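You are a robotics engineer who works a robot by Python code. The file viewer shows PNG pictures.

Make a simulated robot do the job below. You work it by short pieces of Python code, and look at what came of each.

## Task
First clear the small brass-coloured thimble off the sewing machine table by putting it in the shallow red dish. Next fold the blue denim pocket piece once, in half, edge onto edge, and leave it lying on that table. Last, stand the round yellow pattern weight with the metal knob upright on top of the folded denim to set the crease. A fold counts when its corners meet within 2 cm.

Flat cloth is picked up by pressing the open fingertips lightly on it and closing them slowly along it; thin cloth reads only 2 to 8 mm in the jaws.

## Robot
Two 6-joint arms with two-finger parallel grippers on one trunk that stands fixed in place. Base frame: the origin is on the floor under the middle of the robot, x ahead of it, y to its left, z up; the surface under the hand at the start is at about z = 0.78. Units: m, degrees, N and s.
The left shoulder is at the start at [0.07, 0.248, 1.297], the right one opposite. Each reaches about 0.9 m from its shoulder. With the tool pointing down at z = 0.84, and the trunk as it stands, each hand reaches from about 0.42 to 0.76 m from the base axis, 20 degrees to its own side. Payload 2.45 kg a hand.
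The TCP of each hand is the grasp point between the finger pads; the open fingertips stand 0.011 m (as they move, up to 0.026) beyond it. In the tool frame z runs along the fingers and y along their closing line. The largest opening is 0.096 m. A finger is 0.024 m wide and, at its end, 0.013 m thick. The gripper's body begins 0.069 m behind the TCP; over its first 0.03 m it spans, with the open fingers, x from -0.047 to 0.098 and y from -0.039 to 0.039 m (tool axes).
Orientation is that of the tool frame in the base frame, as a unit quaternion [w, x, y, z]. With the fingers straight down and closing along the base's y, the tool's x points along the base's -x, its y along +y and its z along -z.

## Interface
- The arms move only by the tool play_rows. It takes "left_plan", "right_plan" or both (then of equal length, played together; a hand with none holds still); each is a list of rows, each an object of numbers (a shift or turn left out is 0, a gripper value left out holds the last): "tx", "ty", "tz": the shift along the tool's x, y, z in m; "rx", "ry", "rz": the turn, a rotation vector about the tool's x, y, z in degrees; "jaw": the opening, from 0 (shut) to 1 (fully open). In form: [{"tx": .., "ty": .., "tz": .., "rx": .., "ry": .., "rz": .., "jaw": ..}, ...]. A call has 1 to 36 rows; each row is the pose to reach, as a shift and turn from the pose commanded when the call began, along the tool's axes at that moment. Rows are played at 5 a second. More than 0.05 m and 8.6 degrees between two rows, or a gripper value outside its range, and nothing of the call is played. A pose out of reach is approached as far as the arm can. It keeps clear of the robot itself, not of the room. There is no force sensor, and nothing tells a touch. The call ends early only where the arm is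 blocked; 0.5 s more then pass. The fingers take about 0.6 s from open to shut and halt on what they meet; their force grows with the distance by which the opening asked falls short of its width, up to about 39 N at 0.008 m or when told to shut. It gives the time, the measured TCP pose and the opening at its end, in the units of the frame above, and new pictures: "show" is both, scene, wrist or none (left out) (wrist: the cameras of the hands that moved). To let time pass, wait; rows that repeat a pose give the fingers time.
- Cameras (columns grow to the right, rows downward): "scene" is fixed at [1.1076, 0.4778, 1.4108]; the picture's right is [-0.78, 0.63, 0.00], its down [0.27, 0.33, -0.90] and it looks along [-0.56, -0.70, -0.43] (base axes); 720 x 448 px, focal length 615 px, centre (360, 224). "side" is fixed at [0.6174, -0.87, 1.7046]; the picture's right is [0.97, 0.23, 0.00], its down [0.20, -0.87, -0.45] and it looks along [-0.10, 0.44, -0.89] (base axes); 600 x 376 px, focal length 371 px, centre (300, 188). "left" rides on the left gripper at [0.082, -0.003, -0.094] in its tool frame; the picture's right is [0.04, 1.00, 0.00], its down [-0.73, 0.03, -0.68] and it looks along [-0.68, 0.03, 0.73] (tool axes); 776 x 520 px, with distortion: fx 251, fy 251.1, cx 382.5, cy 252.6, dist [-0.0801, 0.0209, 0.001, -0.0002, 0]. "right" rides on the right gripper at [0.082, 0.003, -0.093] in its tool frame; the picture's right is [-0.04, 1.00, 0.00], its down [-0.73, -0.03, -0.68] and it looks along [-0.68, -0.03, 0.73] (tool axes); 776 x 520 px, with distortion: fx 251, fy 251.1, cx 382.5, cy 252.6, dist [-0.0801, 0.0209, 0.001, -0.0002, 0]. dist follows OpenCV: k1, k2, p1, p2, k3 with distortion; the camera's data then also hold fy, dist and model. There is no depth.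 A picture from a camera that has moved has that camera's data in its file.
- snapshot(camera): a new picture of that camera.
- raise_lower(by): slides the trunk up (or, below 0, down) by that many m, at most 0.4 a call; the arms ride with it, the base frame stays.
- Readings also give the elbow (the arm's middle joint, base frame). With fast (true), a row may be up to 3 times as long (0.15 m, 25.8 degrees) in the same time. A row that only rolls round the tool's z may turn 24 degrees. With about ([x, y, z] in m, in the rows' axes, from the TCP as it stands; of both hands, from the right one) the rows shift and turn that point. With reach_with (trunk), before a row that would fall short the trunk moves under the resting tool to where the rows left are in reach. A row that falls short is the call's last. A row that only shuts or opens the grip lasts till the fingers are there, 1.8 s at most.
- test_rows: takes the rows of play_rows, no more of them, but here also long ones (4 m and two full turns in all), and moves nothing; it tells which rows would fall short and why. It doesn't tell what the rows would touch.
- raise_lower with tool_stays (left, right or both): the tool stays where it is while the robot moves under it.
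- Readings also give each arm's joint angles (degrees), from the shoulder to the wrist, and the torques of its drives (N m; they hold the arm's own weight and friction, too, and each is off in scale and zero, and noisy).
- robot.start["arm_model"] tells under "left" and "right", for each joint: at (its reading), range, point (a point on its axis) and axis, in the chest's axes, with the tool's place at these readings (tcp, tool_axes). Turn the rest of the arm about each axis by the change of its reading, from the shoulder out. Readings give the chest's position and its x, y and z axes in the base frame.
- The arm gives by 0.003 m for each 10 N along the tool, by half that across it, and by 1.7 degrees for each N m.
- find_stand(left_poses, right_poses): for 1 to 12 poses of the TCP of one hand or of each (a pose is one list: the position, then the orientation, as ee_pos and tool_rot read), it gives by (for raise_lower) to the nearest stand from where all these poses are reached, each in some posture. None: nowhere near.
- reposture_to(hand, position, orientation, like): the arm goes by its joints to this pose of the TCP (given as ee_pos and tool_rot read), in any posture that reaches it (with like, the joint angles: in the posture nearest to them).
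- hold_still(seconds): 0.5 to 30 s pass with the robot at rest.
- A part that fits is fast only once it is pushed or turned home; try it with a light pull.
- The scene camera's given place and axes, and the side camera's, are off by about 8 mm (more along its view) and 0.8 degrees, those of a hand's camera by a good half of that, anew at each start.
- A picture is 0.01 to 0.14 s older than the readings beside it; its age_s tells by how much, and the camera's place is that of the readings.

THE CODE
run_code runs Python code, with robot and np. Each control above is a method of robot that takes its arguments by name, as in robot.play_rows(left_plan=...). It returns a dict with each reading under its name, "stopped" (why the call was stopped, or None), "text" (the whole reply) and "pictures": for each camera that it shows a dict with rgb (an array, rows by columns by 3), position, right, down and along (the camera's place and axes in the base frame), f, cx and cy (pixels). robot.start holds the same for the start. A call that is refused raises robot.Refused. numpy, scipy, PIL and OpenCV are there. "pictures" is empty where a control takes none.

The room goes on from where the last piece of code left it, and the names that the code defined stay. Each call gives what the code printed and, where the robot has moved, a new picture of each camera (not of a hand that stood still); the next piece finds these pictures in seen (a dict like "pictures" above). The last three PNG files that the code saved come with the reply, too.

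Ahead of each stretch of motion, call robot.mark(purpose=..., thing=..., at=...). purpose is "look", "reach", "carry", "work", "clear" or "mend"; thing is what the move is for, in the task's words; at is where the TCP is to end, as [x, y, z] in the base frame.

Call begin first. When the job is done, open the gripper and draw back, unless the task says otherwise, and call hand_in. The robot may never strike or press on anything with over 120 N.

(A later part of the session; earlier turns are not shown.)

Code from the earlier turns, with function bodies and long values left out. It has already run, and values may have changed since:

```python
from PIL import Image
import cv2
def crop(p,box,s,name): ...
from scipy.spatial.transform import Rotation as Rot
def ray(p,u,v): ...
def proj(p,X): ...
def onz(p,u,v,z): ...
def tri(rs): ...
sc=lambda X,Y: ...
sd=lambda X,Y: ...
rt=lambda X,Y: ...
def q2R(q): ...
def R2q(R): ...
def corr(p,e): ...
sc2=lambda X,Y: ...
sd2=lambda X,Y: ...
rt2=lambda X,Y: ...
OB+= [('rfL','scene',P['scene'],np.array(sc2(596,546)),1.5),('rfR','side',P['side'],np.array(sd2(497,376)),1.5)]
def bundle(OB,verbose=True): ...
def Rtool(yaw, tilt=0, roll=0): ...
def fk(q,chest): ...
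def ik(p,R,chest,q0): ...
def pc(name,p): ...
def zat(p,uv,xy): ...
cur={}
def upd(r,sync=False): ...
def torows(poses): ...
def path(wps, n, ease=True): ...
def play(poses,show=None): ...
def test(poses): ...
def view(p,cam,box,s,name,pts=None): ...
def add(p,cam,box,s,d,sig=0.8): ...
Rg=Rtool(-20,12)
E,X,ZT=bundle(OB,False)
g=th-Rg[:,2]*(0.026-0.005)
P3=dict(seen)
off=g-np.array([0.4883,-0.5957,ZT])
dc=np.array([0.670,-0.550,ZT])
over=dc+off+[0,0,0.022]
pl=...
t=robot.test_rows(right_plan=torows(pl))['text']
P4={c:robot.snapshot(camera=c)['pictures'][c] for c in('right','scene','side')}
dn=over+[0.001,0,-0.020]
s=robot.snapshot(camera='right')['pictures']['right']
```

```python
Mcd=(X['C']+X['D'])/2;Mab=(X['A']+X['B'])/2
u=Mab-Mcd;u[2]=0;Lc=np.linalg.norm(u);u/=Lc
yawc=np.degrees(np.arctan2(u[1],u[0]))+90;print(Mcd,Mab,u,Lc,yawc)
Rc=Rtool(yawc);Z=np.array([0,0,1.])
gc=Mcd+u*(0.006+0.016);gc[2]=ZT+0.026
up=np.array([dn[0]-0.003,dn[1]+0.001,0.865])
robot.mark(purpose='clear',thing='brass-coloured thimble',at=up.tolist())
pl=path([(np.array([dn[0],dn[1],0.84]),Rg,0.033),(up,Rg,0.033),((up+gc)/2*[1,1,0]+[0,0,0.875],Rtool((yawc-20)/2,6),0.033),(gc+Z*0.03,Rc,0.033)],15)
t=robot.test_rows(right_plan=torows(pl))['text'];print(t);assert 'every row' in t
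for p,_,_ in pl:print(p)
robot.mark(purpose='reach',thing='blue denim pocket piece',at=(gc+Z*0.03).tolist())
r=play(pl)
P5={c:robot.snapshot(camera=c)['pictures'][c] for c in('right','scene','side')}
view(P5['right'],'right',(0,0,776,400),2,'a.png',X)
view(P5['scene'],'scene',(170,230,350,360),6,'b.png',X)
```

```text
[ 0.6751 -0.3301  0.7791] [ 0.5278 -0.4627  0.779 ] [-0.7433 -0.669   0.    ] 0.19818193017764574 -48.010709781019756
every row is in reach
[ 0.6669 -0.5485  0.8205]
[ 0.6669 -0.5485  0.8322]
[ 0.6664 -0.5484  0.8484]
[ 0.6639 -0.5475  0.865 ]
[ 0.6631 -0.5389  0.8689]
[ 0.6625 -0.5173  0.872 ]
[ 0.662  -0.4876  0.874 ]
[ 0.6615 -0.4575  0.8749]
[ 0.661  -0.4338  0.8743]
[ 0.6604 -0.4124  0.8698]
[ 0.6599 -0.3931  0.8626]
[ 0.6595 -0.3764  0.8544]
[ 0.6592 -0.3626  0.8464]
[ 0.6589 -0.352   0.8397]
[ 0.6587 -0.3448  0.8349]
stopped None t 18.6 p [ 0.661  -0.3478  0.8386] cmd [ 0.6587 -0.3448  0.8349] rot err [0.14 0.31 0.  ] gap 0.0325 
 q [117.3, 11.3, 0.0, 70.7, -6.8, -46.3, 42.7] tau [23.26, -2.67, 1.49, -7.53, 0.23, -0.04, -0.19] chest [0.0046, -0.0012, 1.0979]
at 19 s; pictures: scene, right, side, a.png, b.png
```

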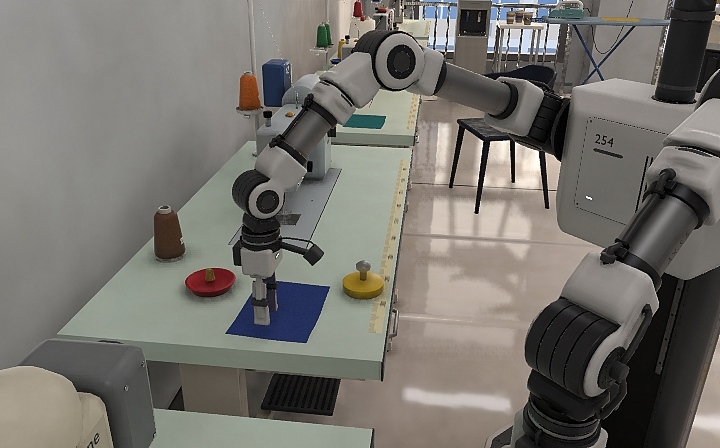

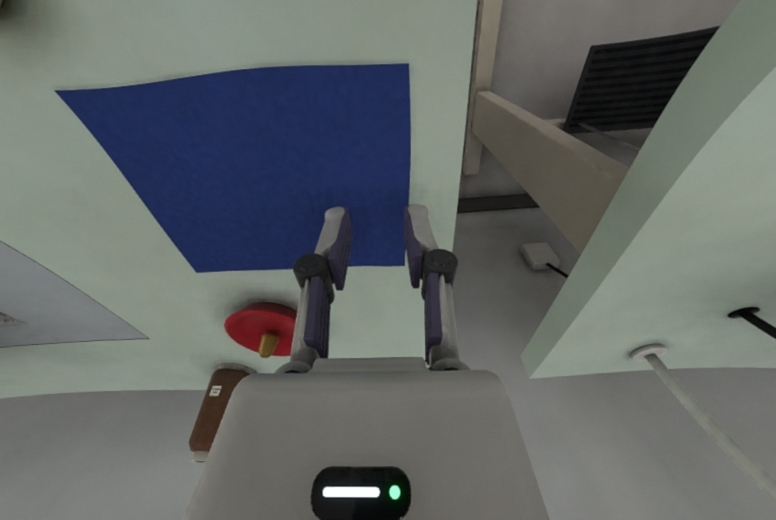

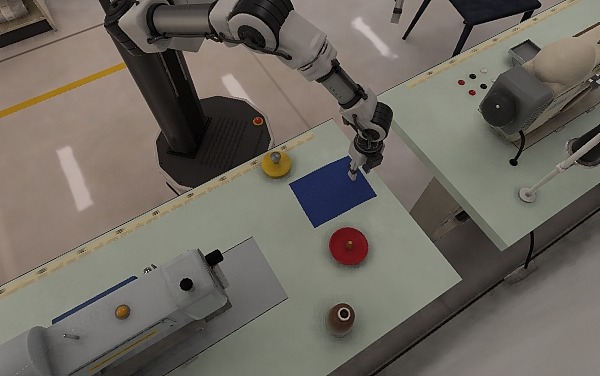

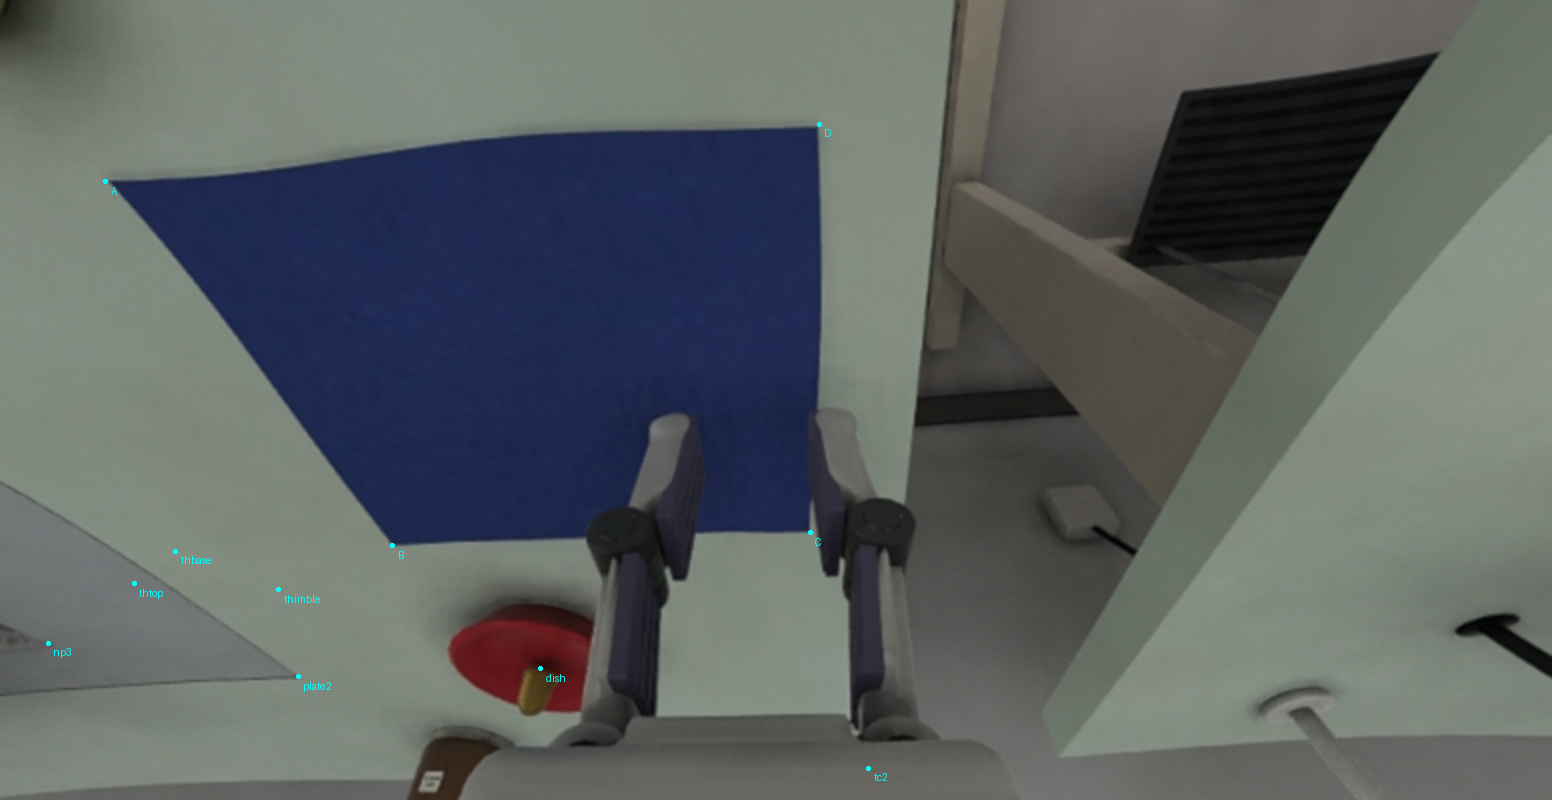

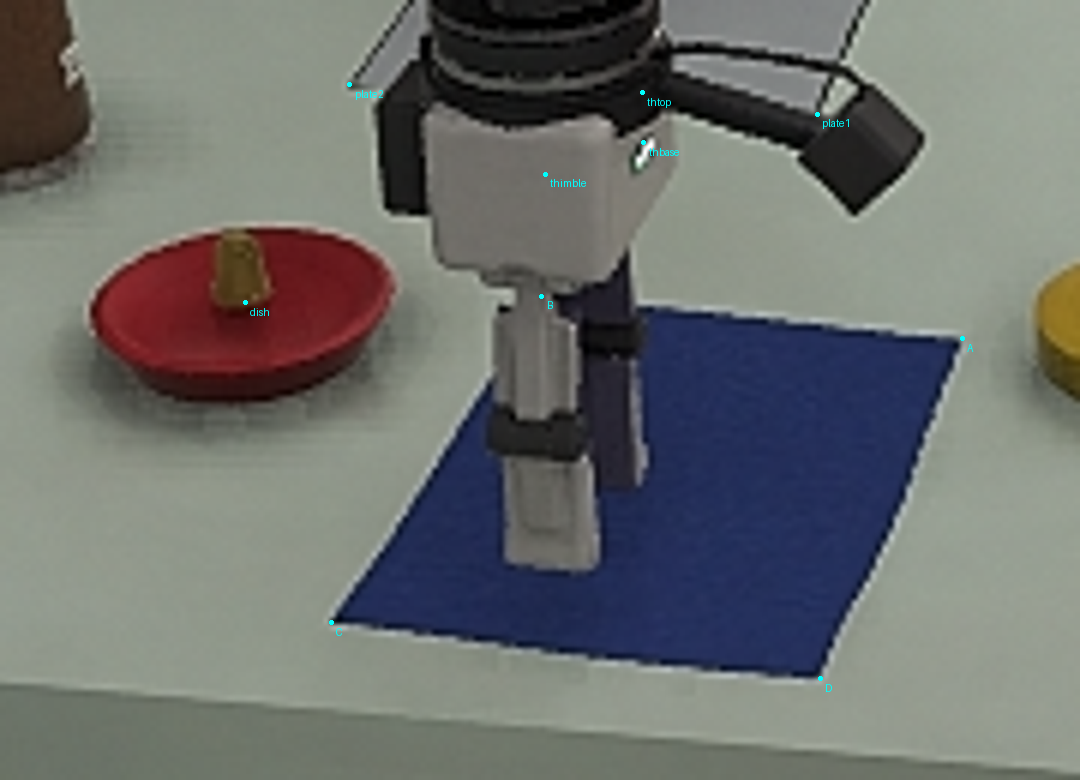

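```python
add(P5['right'],'right',(0,0),2,dict(A=(108,181),B=(392,545),C=(810,531),D=(818,127),plate2=(298,677)))
add(P4['right'],'right',(0,0),1,dict(C=(628.5,175.5),plate2=(36.5,131.5)),1.0)
add(P3['right'],'right',(0,0),1,dict(C=(627,297.5),B=(507.5,259),plate1=(353.5,104),plate2=(297,290)),1.0)
E,X,ZT=bundle(OB,False);print(ZT,[X[k] for k in 'ABCD'])
def bluemask(p):
    a=p['rgb'].astype(float);return ((a[...,2]-a[...,0]>22)&(a[...,2]>1.5*a[...,1])).astype(np.uint8)
O=(X['A']+X['B'])/2;v=np.cross(Z,u)
def uvw(x): d=np.array(x)-O;return np.array([d@u,d@v,x[2]-ZT])
def xyz(a,b,h): x=O+a*u+b*v;x[2]=ZT+h;return x
pr=pc('right',P5['right'])
for k in 'ABCD':print(k,uvw(X[k]))
m=bluemask(P5['right'])
for row in range(70,205,15):
    c=np.nonzero(m[row,:450])[0].max()+.5;print(row,c,uvw(onz(pr,c,row,ZT+.001)))
print('tcp',uvw(cur['p']))
for sx,sy,uv in((1,-1,(697,416)),(-1,-1,(706,476)),(1,1,(811,413)),(-1,1,(809,472))):
    o,d=ray(pr,uv[0]/2-.5,uv[1]/2-.5);o=cur['R'].T@(o-cur['p']);d=cur['R'].T@d
    print(sx,sy,'at x',o+d*(sx*0.0118-o[0])/d[0])
print('table edge',uvw(onz(pr,917/2,400/2,ZT)))
```

```text
0.7790555195235812 [array([ 0.4788, -0.4071,  0.7788]), array([ 0.5767, -0.5181,  0.7795]), array([ 0.7235, -0.3852,  0.7793]), array([ 0.6254, -0.2749,  0.7792])]
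A [-0.0007 -0.074  -0.0003]
B [0.0007 0.074  0.0004]
C [-0.1972  0.0734  0.0002]
D [-0.1981 -0.0741  0.0001]
70 407.5 [-0.1975 -0.0711  0.001 ]
85 408.5 [-0.1982 -0.0642  0.001 ]
100 408.5 [-0.1983 -0.0568  0.001 ]
115 409.5 [-0.199 -0.049  0.001]
130 409.5 [-0.1991 -0.0407  0.001 ]
145 409.5 [-0.1993 -0.0318  0.001 ]
160 409.5 [-0.1995 -0.0222  0.001 ]
175 408.5 [-0.199 -0.012  0.001]
190 407.5 [-0.1985 -0.0009  0.001 ]
tcp [-0.1758  0.0038  0.0595]
1 -1 at x [ 0.0118 -0.0143  0.0275]
-1 -1 at x [-0.0118 -0.0148  0.0287]
1 1 at x [0.0118 0.0188 0.0265]
-1 1 at x [-0.0118  0.0186  0.0287]
table edge [-0.2356  0.0091  0.    ]
at 19 s; pictures: none, as the robot has not moved
```

```python
cur['cp']=cur['p'].copy();tau0=np.array(cur['r']['right_joint torques'])
gc=xyz(-0.1755,0.0,0.0235)
robot.mark(purpose='reach',thing='blue denim pocket piece',at=gc.tolist())
r=play(path([(gc,Rc,0.033)],6))
print(uvw(cur['p']),np.array(r['right_joint torques'])-tau0)
s=robot.snapshot(camera='right')['pictures']['right']
view(s,'right',(280,140,480,320),4,'a.png')
```

```text
stopped None t 20.1 p [ 0.6563 -0.3434  0.8078] cmd [ 0.6582 -0.3452  0.8026] rot err [ 0.1  -0.05 -0.04] gap 0.0325 
 q [114.2, 10.9, 0.0, 70.8, -6.3, -43.0, 42.7] tau [18.88, -3.25, 1.58, -5.17, 0.37, -0.11, -0.14] chest [0.0048, 0.0003, 1.0988]
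[-0.1753 -0.0026  0.0287] [-4.38 -0.58  0.09  2.36  0.14 -0.07  0.05]
at 20 s; pictures: scene, right, side, a.png
```

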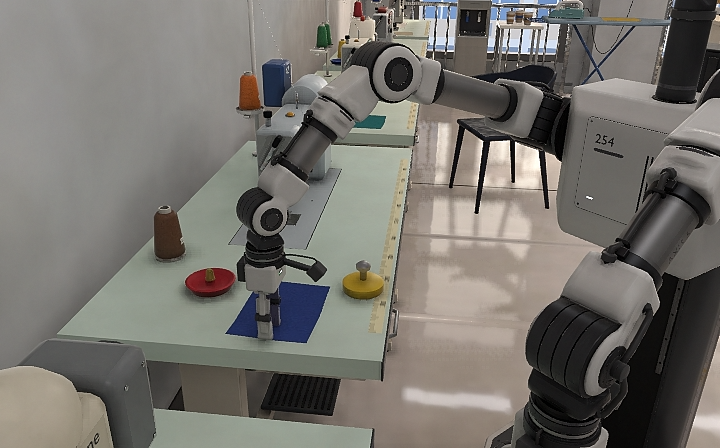

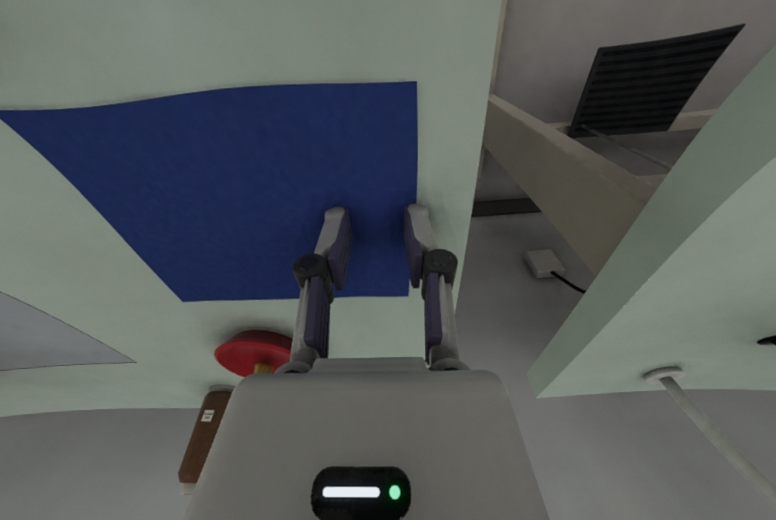

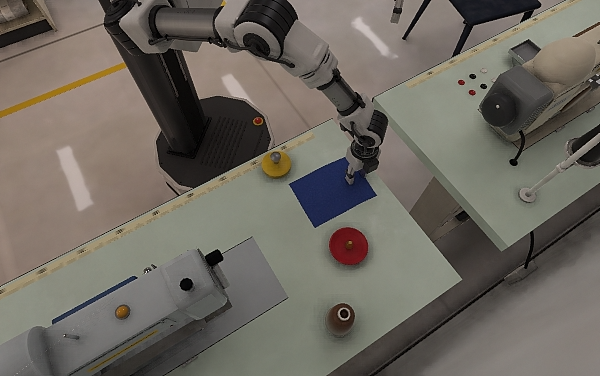

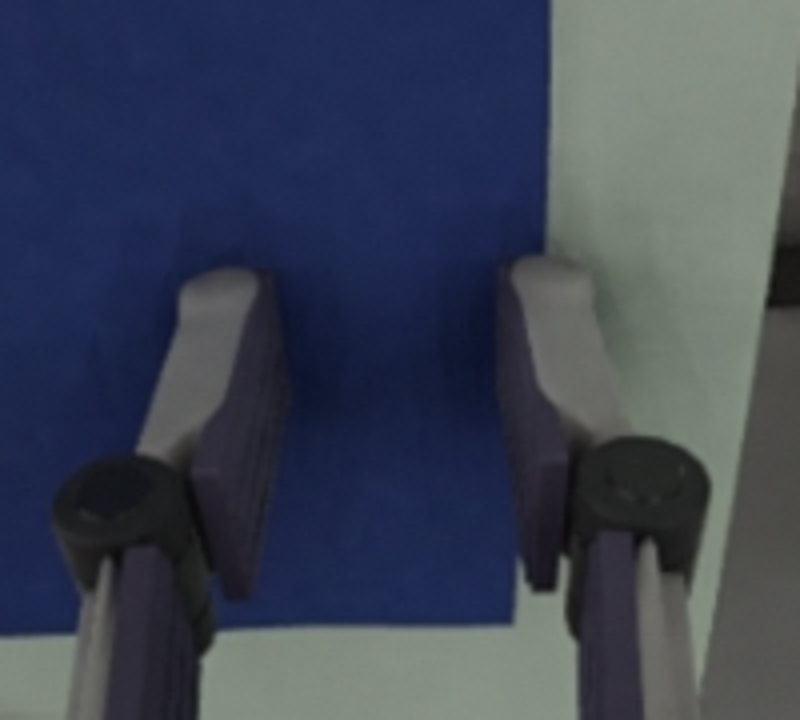

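```python
robot.mark(purpose='work',thing='blue denim pocket piece',at=gc.tolist())
r=play([(gc,Rc,j) for j in np.linspace(0.033,0,9)[1:]])
print(uvw(cur['p']),np.array(r['right_joint torques'])-tau0)
def look():
    return {c:robot.snapshot(camera=c)['pictures'][c] for c in('right','scene','side')}
Q=look()
view(Q['right'],'right',(280,140,480,320),4,'a.png')
view(Q['scene'],'scene',(200,250,350,360),7,'b.png',{k:X[k] for k in 'ABCD'})
```

```text
stopped None t 28.1 p [ 0.6568 -0.3432  0.8079] cmd [ 0.6582 -0.3452  0.8026] rot err [ 0.57 -0.13 -0.15] gap 0.0084 
 q [114.2, 11.0, 0.0, 70.7, -5.8, -43.0, 42.3] tau [18.88, -2.02, 1.73, -5.3, 0.01, 0.22, -0.2] chest [0.0049, 0.0005, 1.0986]
[-0.1758 -0.0024  0.0288] [-4.38  0.65  0.24  2.23 -0.22  0.26 -0.01]
at 28 s; pictures: scene, right, side, a.png, b.png
```

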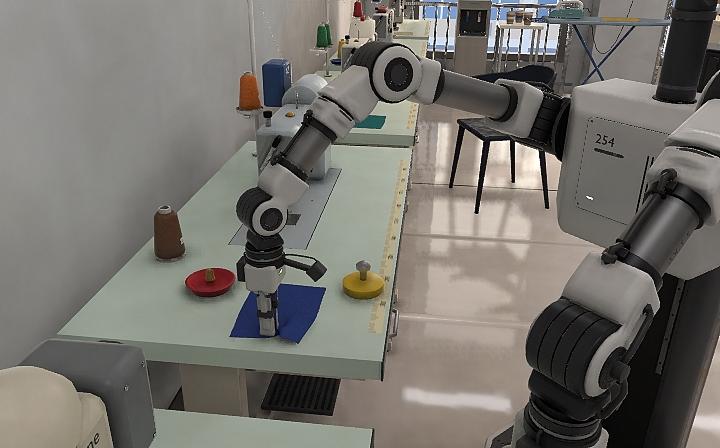

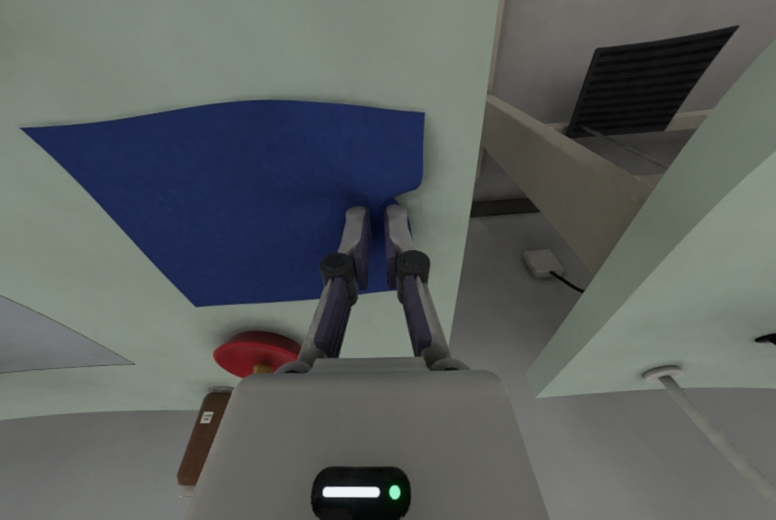

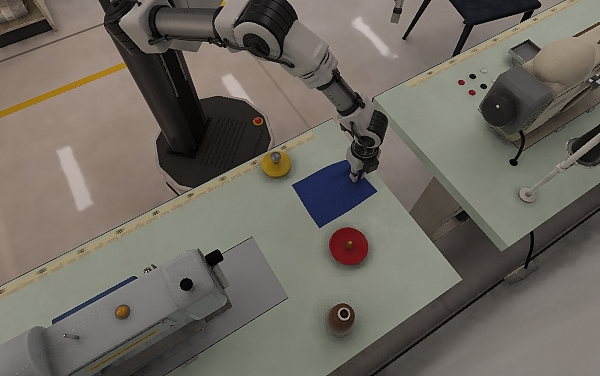

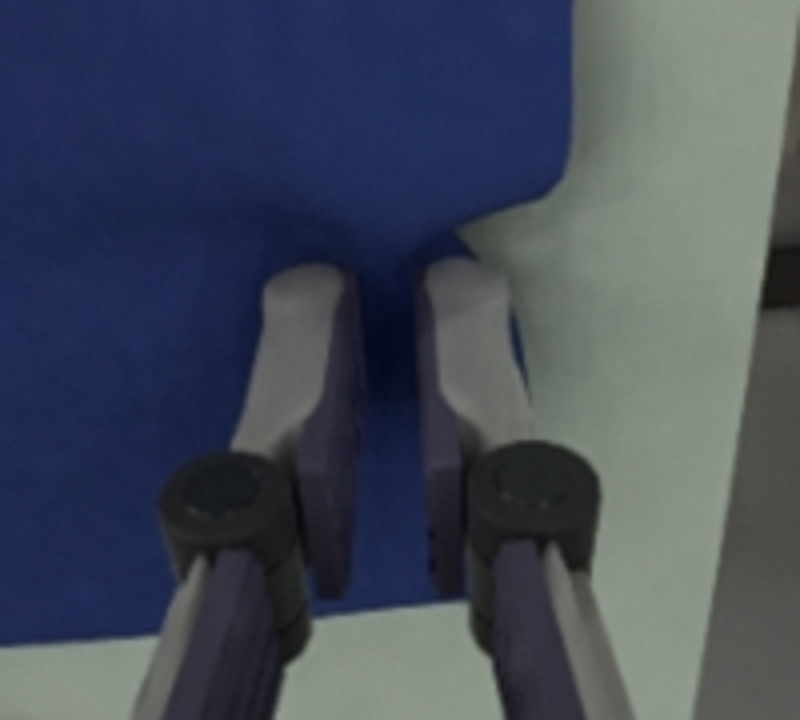

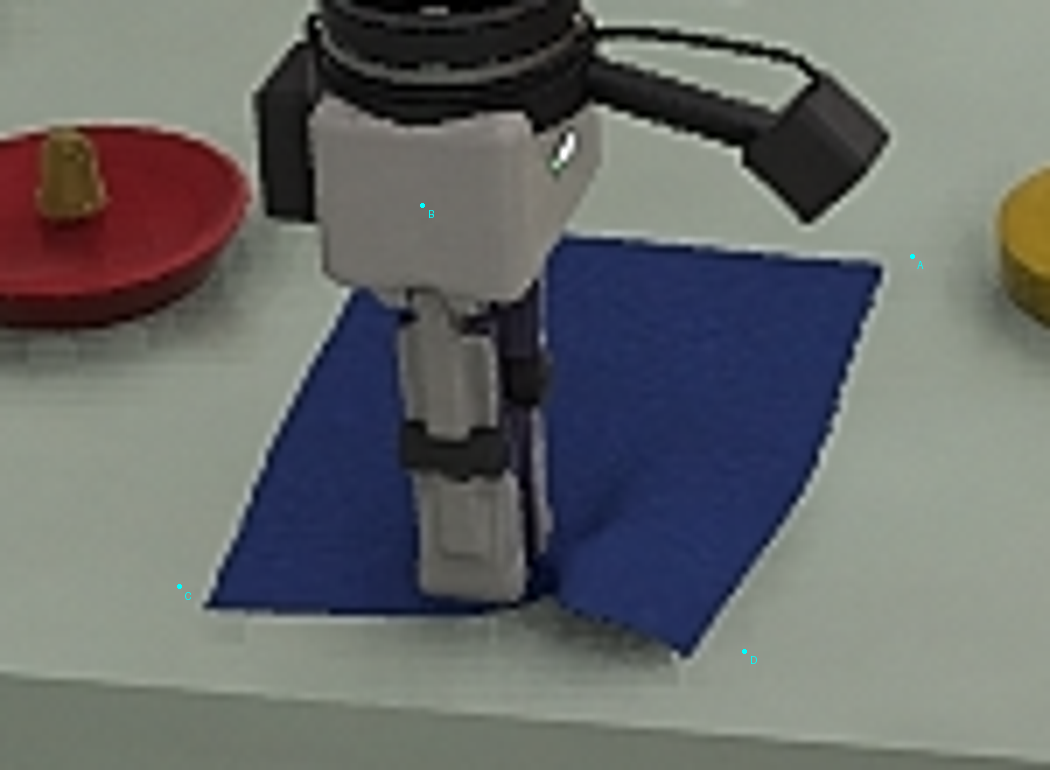

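```python
Q1=Q
pr=pc('right',Q['right']);ps=pc('scene',Q['scene']);pd=pc('side',Q['side'])
print('A',uvw(onz(pr,19,128,ZT+.001)),uvw(onz(ps,200+884/7,250+265/7,ZT+.001)))
print('B',uvw(onz(pr,196,306.5,ZT+.001)))
print('C',uvw(onz(ps,200+203/7,250+606/7,ZT+.001)))
x,e=tri([ray(pr,424.5,112),ray(ps,200+688/7,250+659/7)]);print('D',uvw(x),e)
x,e=tri([ray(pr,280+565/4,140+185/4),ray(ps,200+560/7,250+600/7)]);print('kink',uvw(x),e)
def Rroll(a): return Rot.from_rotvec(np.cross(Z,u)*np.radians(a)).as_matrix()@Rc
def tip(a,b,h,roll,j=0.0):
    R=Rroll(roll);return (xyz(a,b,h)-R[:,2]*0.026,R,j)
print(Rroll(45)[:,2],u)
chest=np.array(cur['r']['chest position']);q=np.array(cur['r']['right_joint angles'])
for a,h,ro in((-.176,.003,0),(-.16,.035,5),(-.115,.06,18),(-.075,.045,32),(-.05,.018,45),(-.03,.018,45),(-.02,.05,45)):
    p,R,_=tip(a,0,h,ro);q,e=ik(p,R,chest,q);pts=fk(q,chest)[2];print(a,h,ro,q.round(),round(e,1),pts[3],pts[5])
```

```text
A [-0.0074 -0.0671  0.001 ] [-0.0091 -0.0675  0.001 ]
B [-0.0115  0.0805  0.001 ]
C [-0.2053  0.0642  0.001 ]
D [-0.2037 -0.0614  0.    ] [0.0002, 0.0002]
kink [-0.2022 -0.029   0.0121] [0.0006, 0.0006]
[ 0.5256  0.473  -0.7071] [-0.7433 -0.669   0.    ]
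-0.176 0.003 0 [113.  11.   0.  69.  -6. -44.  42.] 0.0 [ 0.4212 -0.3179  1.2164] [ 0.6587 -0.3449  1.0147]
-0.16 0.035 5 [120.  15.   0.  77.  -5. -39.  39.] 0.0 [ 0.3998 -0.3433  1.254 ] [ 0.6317 -0.3692  1.0458]
-0.115 0.06 18 [130.  28.   0.  91.  -3. -27.  27.] 0.0 [ 0.3448 -0.423   1.2871] [ 0.5599 -0.4338  1.0603]
-0.075 0.045 32 [133.  44.   0.  99.  10. -18.   1.] 0.0 [ 0.2893 -0.5074  1.2593] [ 0.4919 -0.4949  1.0213]
-0.05 0.018 45 [130.  56.   0. 100.  41. -21. -39.] 0.0 [ 0.253  -0.5564  1.2096] [ 0.4427 -0.5392  0.9615]
-0.03 0.018 45 [132.  61.   0. 100.  27. -19. -30.] 0.0 [ 0.2261 -0.574   1.1995] [ 0.4278 -0.5526  0.9615]
-0.02 0.05 45 [142.  67.   0. 102.  -7. -20.   1.] 0.0 [ 0.1829 -0.5927  1.1942] [ 0.4204 -0.5593  0.9935]
at 28 s; pictures: none, as the robot has not moved
```

```python
pl=path([tip(-0.1745,0,0.012,0),tip(-0.163,0.001,0.035,4),tip(-0.142,0.002,0.053,10)],8)
robot.mark(purpose='work',thing='blue denim pocket piece',at=pl[-1][0].tolist())
r=play(pl)
Q=look()
def show3(Q):
    view(Q['right'],'right',(100,40,560,360),3,'a.png')
    view(Q['scene'],'scene',(200,220,370,360),6,'b.png')
    view(Q['side'],'side',(260,130,400,250),7,'c.png')
show3(Q)
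```

```text
stopped None t 30.1 p [ 0.6304 -0.3714  0.8583] cmd [ 0.6313 -0.3721  0.8577] rot err [ 0.45 -0.25 -0.22] gap 0.0 
 q [126.1, 20.0, 0.0, 85.5, -4.6, -33.4, 35.0] tau [21.15, -5.13, 1.67, -6.75, 0.21, 0.14, -0.16] chest [0.0046, -0.0004, 1.0984]
at 30 s; pictures: scene, right, side, a.png, b.png, c.png
```

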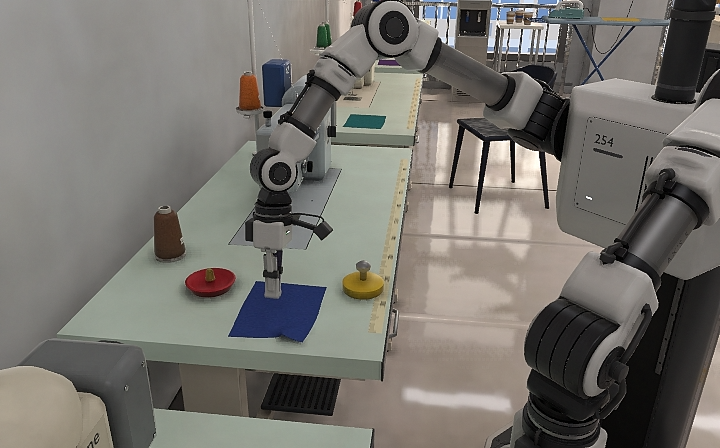

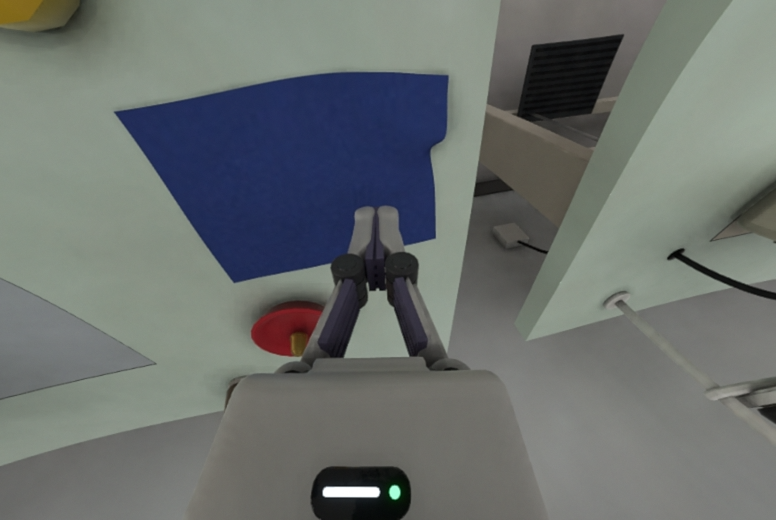

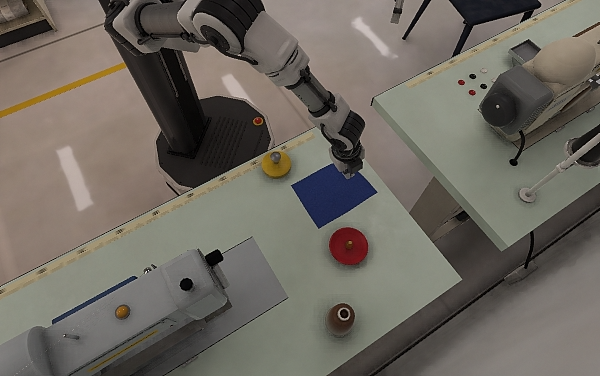

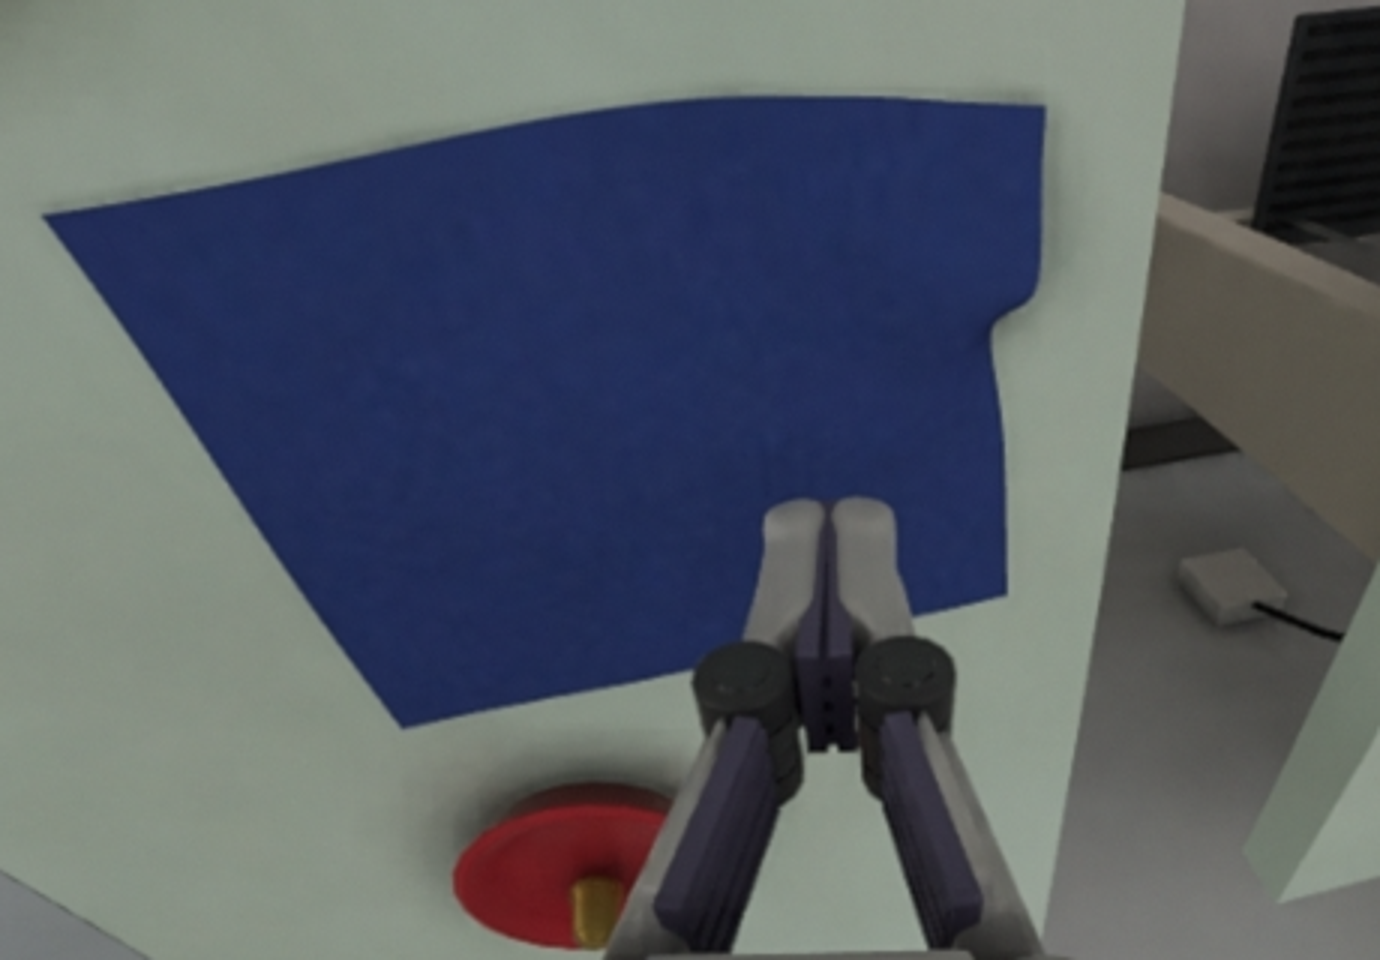

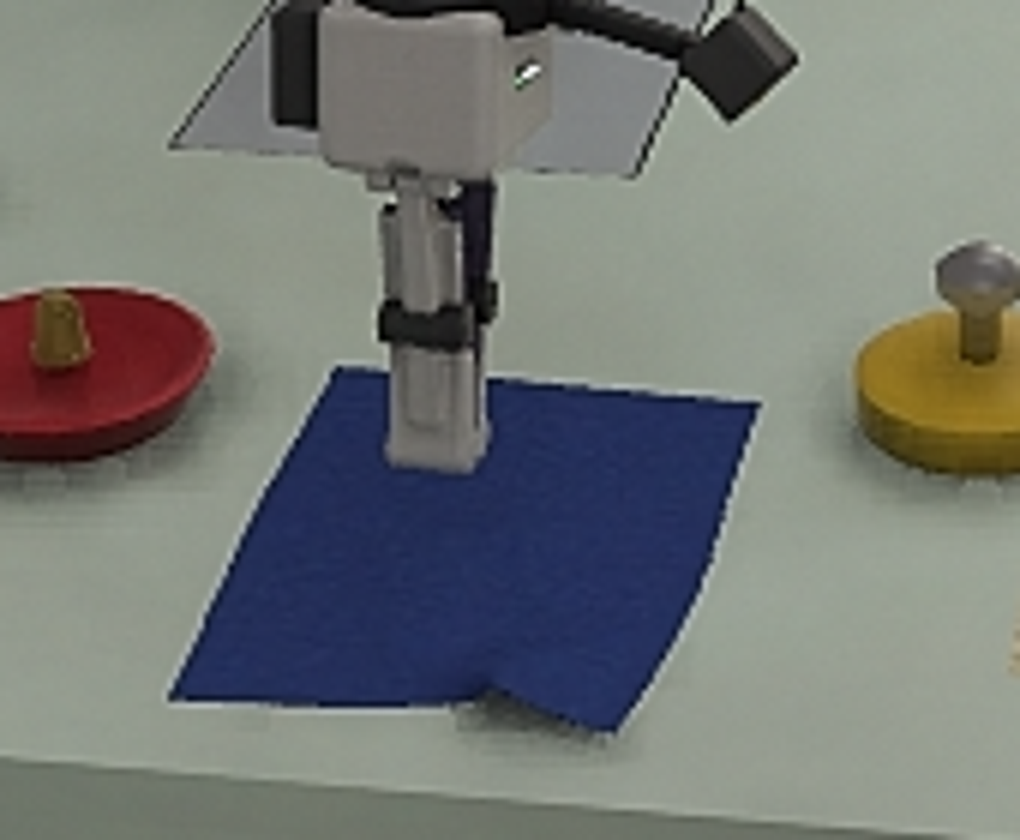

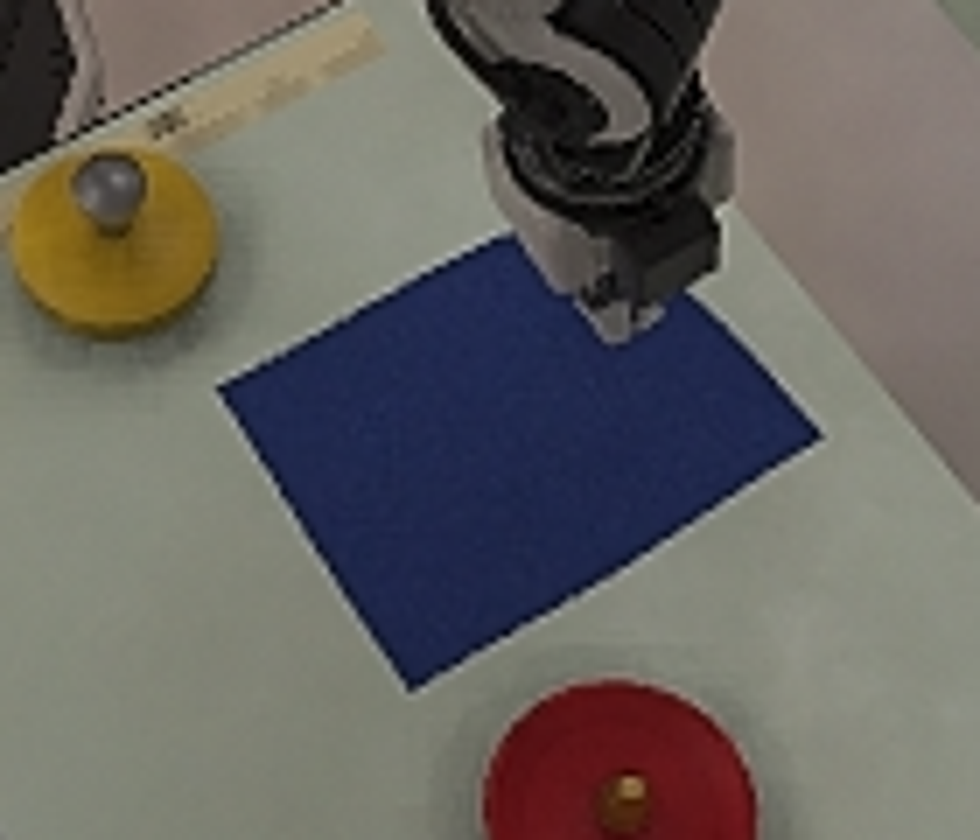

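```python
Q2=Q
def enh(p,box,s,name,lo=30,hi=115):
    a=p['rgb'][box[1]:box[3],box[0]:box[2]].astype(np.float32)
    g=cv2.GaussianBlur(a[...,2]*0.7+a[...,1]*0.3,(0,0),0.8)
    g=np.clip((g-lo)/(hi-lo),0,1)*255
    Image.fromarray(cv2.resize(g,None,fx=s,fy=s,interpolation=cv2.INTER_CUBIC).clip(0,255).astype(np.uint8)).save(name)
enh(Q1['right'],(270,90,450,310),5,'a.png',30,90)
enh(Q2['right'],(330,60,470,250),6,'b.png',45,95)
pr=pc('right',Q2['right']);ps=pc('scene',Q2['scene']);pd=pc('side',Q2['side'])
def edge_sub(p,line,axis):
    a=p['rgb'].astype(float);g=a[...,1]
    return g
# scene outline of the near edge, sub-pixel
g=Q2['scene']['rgb'][...,1].astype(float);b=Q2['scene']['rgb'][...,2].astype(float);f=(b-g)
sc_pts=[]
for c in range(229,304):
    col=f[325:348,c];i=np.nonzero(col>18)[0].max();t=(col[i]-18)/(col[i]-col[i+1]);sc_pts.append((c+.5,325+i+t+.5))
srays=[ray(ps,*t) for t in sc_pts]
f2=Q2['right']['rgb'][...,2].astype(float)-Q2['right']['rgb'][...,1]
for row in list(range(78,130,8))+list(range(130,160,2))+list(range(160,238,8)):
    ln=f2[row,410:460];i=np.nonzero(ln>16)[0].max();c=410+i+(ln[i]-16)/(ln[i]-ln[i+1])
    rr=ray(pr,c,row);c_=[tri([rr,s]) for s in srays];k=np.argmin([x[1][0] for x in c_])
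    print(row,round(c,1),uvw(c_[k][0]),c_[k][1],'flat',uvw(onz(pr,c,row,ZT+.001)))
```

```text
78 448.0 [-0.2009 -0.0648  0.0033] [0.0003, 0.0003] flat [-0.2018 -0.0648  0.001 ]
86 447.4 [-0.2007 -0.0608  0.0037] [0.0001, 0.0001] flat [-0.2019 -0.0603  0.001 ]
94 446.9 [-0.2007 -0.0559  0.0046] [0.0004, 0.0004] flat [-0.2021 -0.0557  0.001 ]
102 446.9 [-0.2005 -0.0519  0.0059] [0.0, 0.0] flat [-0.2026 -0.0509  0.001 ]
110 446.8 [-0.2005 -0.047   0.0073] [0.0004, 0.0004] flat [-0.2031 -0.0459  0.001 ]
118 446.8 [-0.2003 -0.0429  0.0087] [0.0001, 0.0001] flat [-0.2036 -0.0407  0.001 ]
126 446.5 [-0.2    -0.0379  0.0106] [0.0003, 0.0003] flat [-0.204  -0.0354  0.001 ]
130 446.2 [-0.1997 -0.0358  0.0111] [0.0, 0.0] flat [-0.2041 -0.0327  0.001 ]
132 445.9 [-0.1995 -0.0343  0.0116] [0.0004, 0.0004] flat [-0.204  -0.0313  0.001 ]
134 445.4 [-0.1992 -0.0336  0.0115] [0.0002, 0.0002] flat [-0.2038 -0.0299  0.001 ]
136 444.7 [-0.1988 -0.0321  0.0118] [0.0001, 0.0001] flat [-0.2034 -0.0285  0.001 ]
138 443.8 [-0.1985 -0.0304  0.0113] [0.0004, 0.0004] flat [-0.2028 -0.0272  0.001 ]
140 441.7 [-0.1973 -0.0295  0.0106] [0.0002, 0.0002] flat [-0.2014 -0.0259  0.001 ]
142 438.5 [-0.196  -0.0274  0.0085] [0.0, 0.0] flat [-0.1991 -0.0247  0.001 ]
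144 434.9 [-0.1944 -0.0252  0.0061] [0.0002, 0.0002] flat [-0.1964 -0.0235  0.001 ]
146 432.1 [-0.1933 -0.023   0.004 ] [0.0003, 0.0003] flat [-0.1944 -0.0222  0.001 ]
148 430.6 [-0.1923 -0.0221  0.0035] [0.0003, 0.0003] flat [-0.1933 -0.0209  0.001 ]
150 429.8 [-0.1922 -0.0203  0.0026] [0.0002, 0.0002] flat [-0.1928 -0.0194  0.001 ]
152 429.6 [-0.1923 -0.0185  0.0021] [0.0002, 0.0002] flat [-0.1927 -0.0179  0.001 ]
154 429.6 [-0.1926 -0.0168  0.0017] [0.0001, 0.0001] flat [-0.1929 -0.0164  0.001 ]
156 429.7 [-0.1929 -0.0151  0.0015] [0.0001, 0.0001] flat [-0.1931 -0.0149  0.001 ]
158 430.0 [-0.1933 -0.0135  0.0014] [0.0, 0.0] flat [-0.1934 -0.0133  0.001 ]
160 430.2 [-0.1936 -0.0118  0.0012] [0.0, 0.0] flat [-0.1937 -0.0117  0.001 ]
168 431.7 [-0.1954 -0.005   0.001 ] [0.0001, 0.0001] flat [-0.1954 -0.0051  0.001 ]
176 432.8 [-0.1969  0.0019  0.0007] [0.0, 0.0] flat [-0.1968  0.0017  0.001 ]
184 433.8 [-0.1982  0.0088  0.0009] [0.0001, 0.0001] flat [-0.1982  0.0089  0.001 ]
192 434.2 [-0.1992  0.016   0.0008] [0.0003, 0.0003] flat [-0.1992  0.0163  0.001 ]
200 434.4 [-0.2002  0.0244  0.0008] [0.0002, 0.0002] flat [-0.2001  0.024   0.001 ]
208 434.6 [-0.201   0.0319  0.001 ] [0.0003, 0.0003] flat [-0.201   0.0322  0.001 ]
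216 434.8 [-0.2019  0.0406  0.001 ] [0.0001, 0.0001] flat [-0.2019  0.0407  0.001 ]
224 434.9 [-0.2029  0.0496  0.0008] [0.0002, 0.0002] flat [-0.2028  0.0497  0.001 ]
232 435.0 [-0.2041  0.0599  0.0006] [0.0002, 0.0002] flat [-0.2038  0.0592  0.001 ]
at 30 s; pictures: a.png, b.png
```

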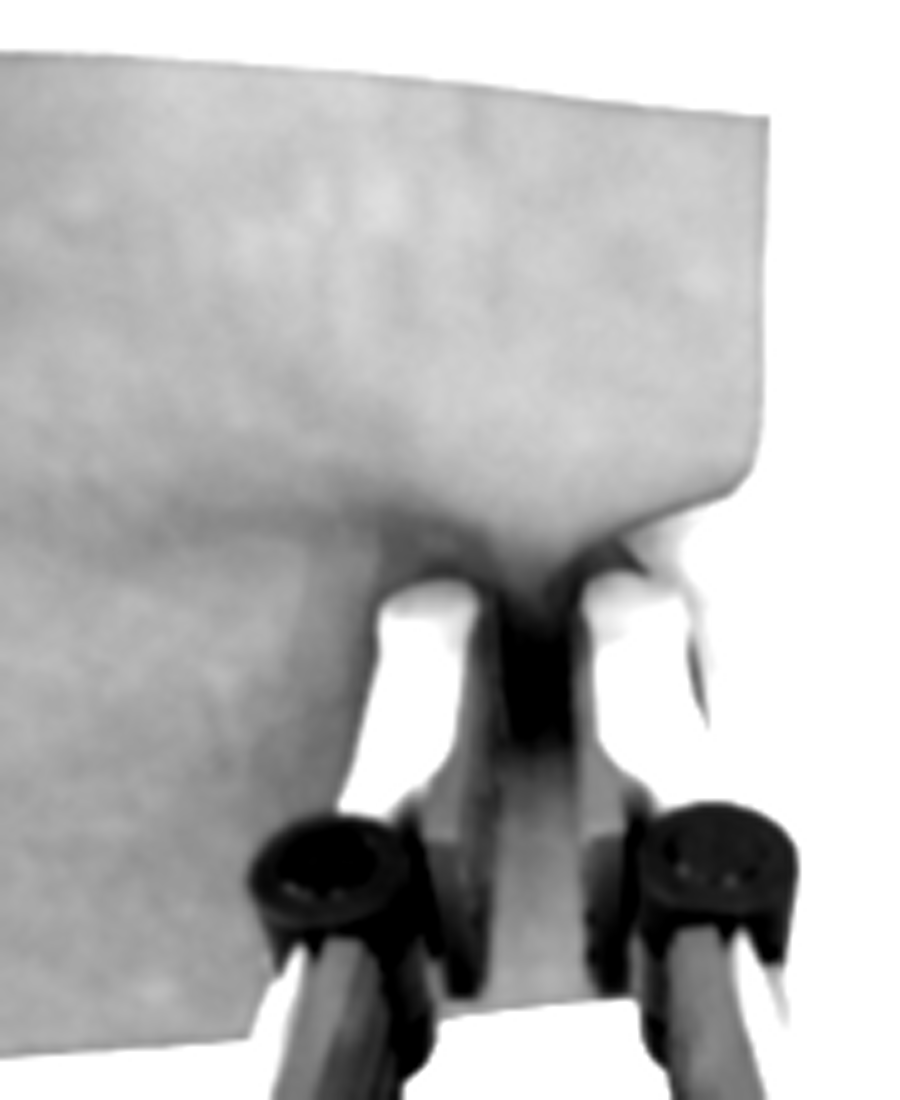

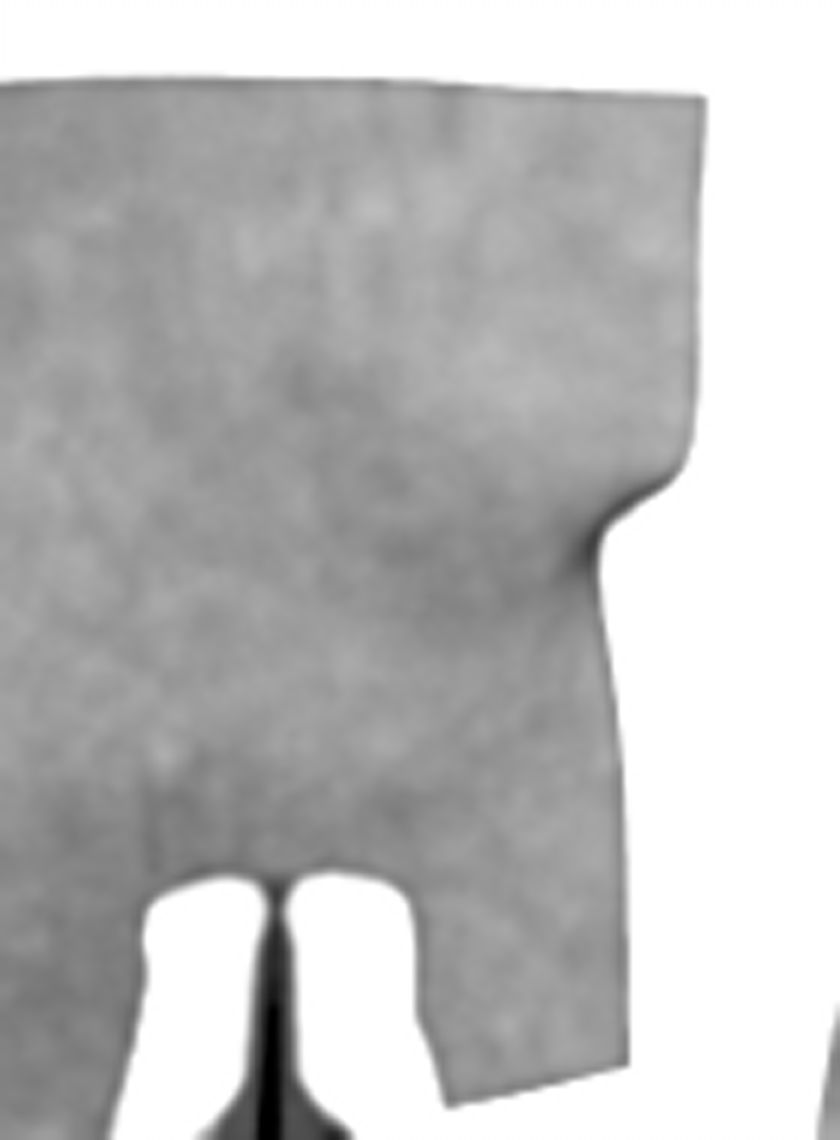

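```python
def ext(g):  # fingertip beyond the TCP at opening g
    L=0.047;return 0.026-(L-np.sqrt(L*L-((g-0.027)/2)**2))
print([round(ext(g),4) for g in(0,.017,.033,.045,.055,.096)])
def tipg(a,b,h,roll,j):
    R=Rroll(roll);return (xyz(a,b,h)-R[:,2]*ext(j),R,j)
a0,b0=-0.1705,-0.006
pl=path([tipg(a0+0.004,b0+0.001,0.025,0,0.055),tipg(a0,b0,0.008,-1.3,0.055)],7)+[tipg(a0,b0,h,-1.3,0.055) for h in(0.004,0.001,-0.0015)]
robot.mark(purpose='mend',thing='blue denim pocket piece',at=pl[-1][0].tolist())
r=play(pl)
print(uvw(cur['p']),uvw(cur['cp']),np.array(r['right_joint torques'])-tau0)
Q=look()
view(Q['right'],'right',(280,140,480,320),4,'a.png')
view(Q['scene'],'scene',(200,250,350,360),7,'b.png')
```

```text
[np.float64(0.024), np.float64(0.0257), np.float64(0.0259), np.float64(0.0251), np.float64(0.0239), np.float64(0.0109)]
stopped None t 32.3 p [ 0.6497 -0.3412  0.8055] cmd [ 0.6509 -0.3437  0.8014] rot err [ 0.26 -0.07 -0.15] gap 0.0554 
 q [114.5, 10.5, 0.0, 72.3, -7.5, -42.6, 44.3] tau [19.58, -1.7, 1.67, -5.76, 0.11, 0.16, -0.16] chest [0.0043, -0.0009, 1.0993]
[-0.1718 -0.0087  0.0264] [-0.171  -0.006   0.0224] [-3.68  0.97  0.18  1.77 -0.12  0.2   0.03]
at 32 s; pictures: scene, right, side, a.png, b.png
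```

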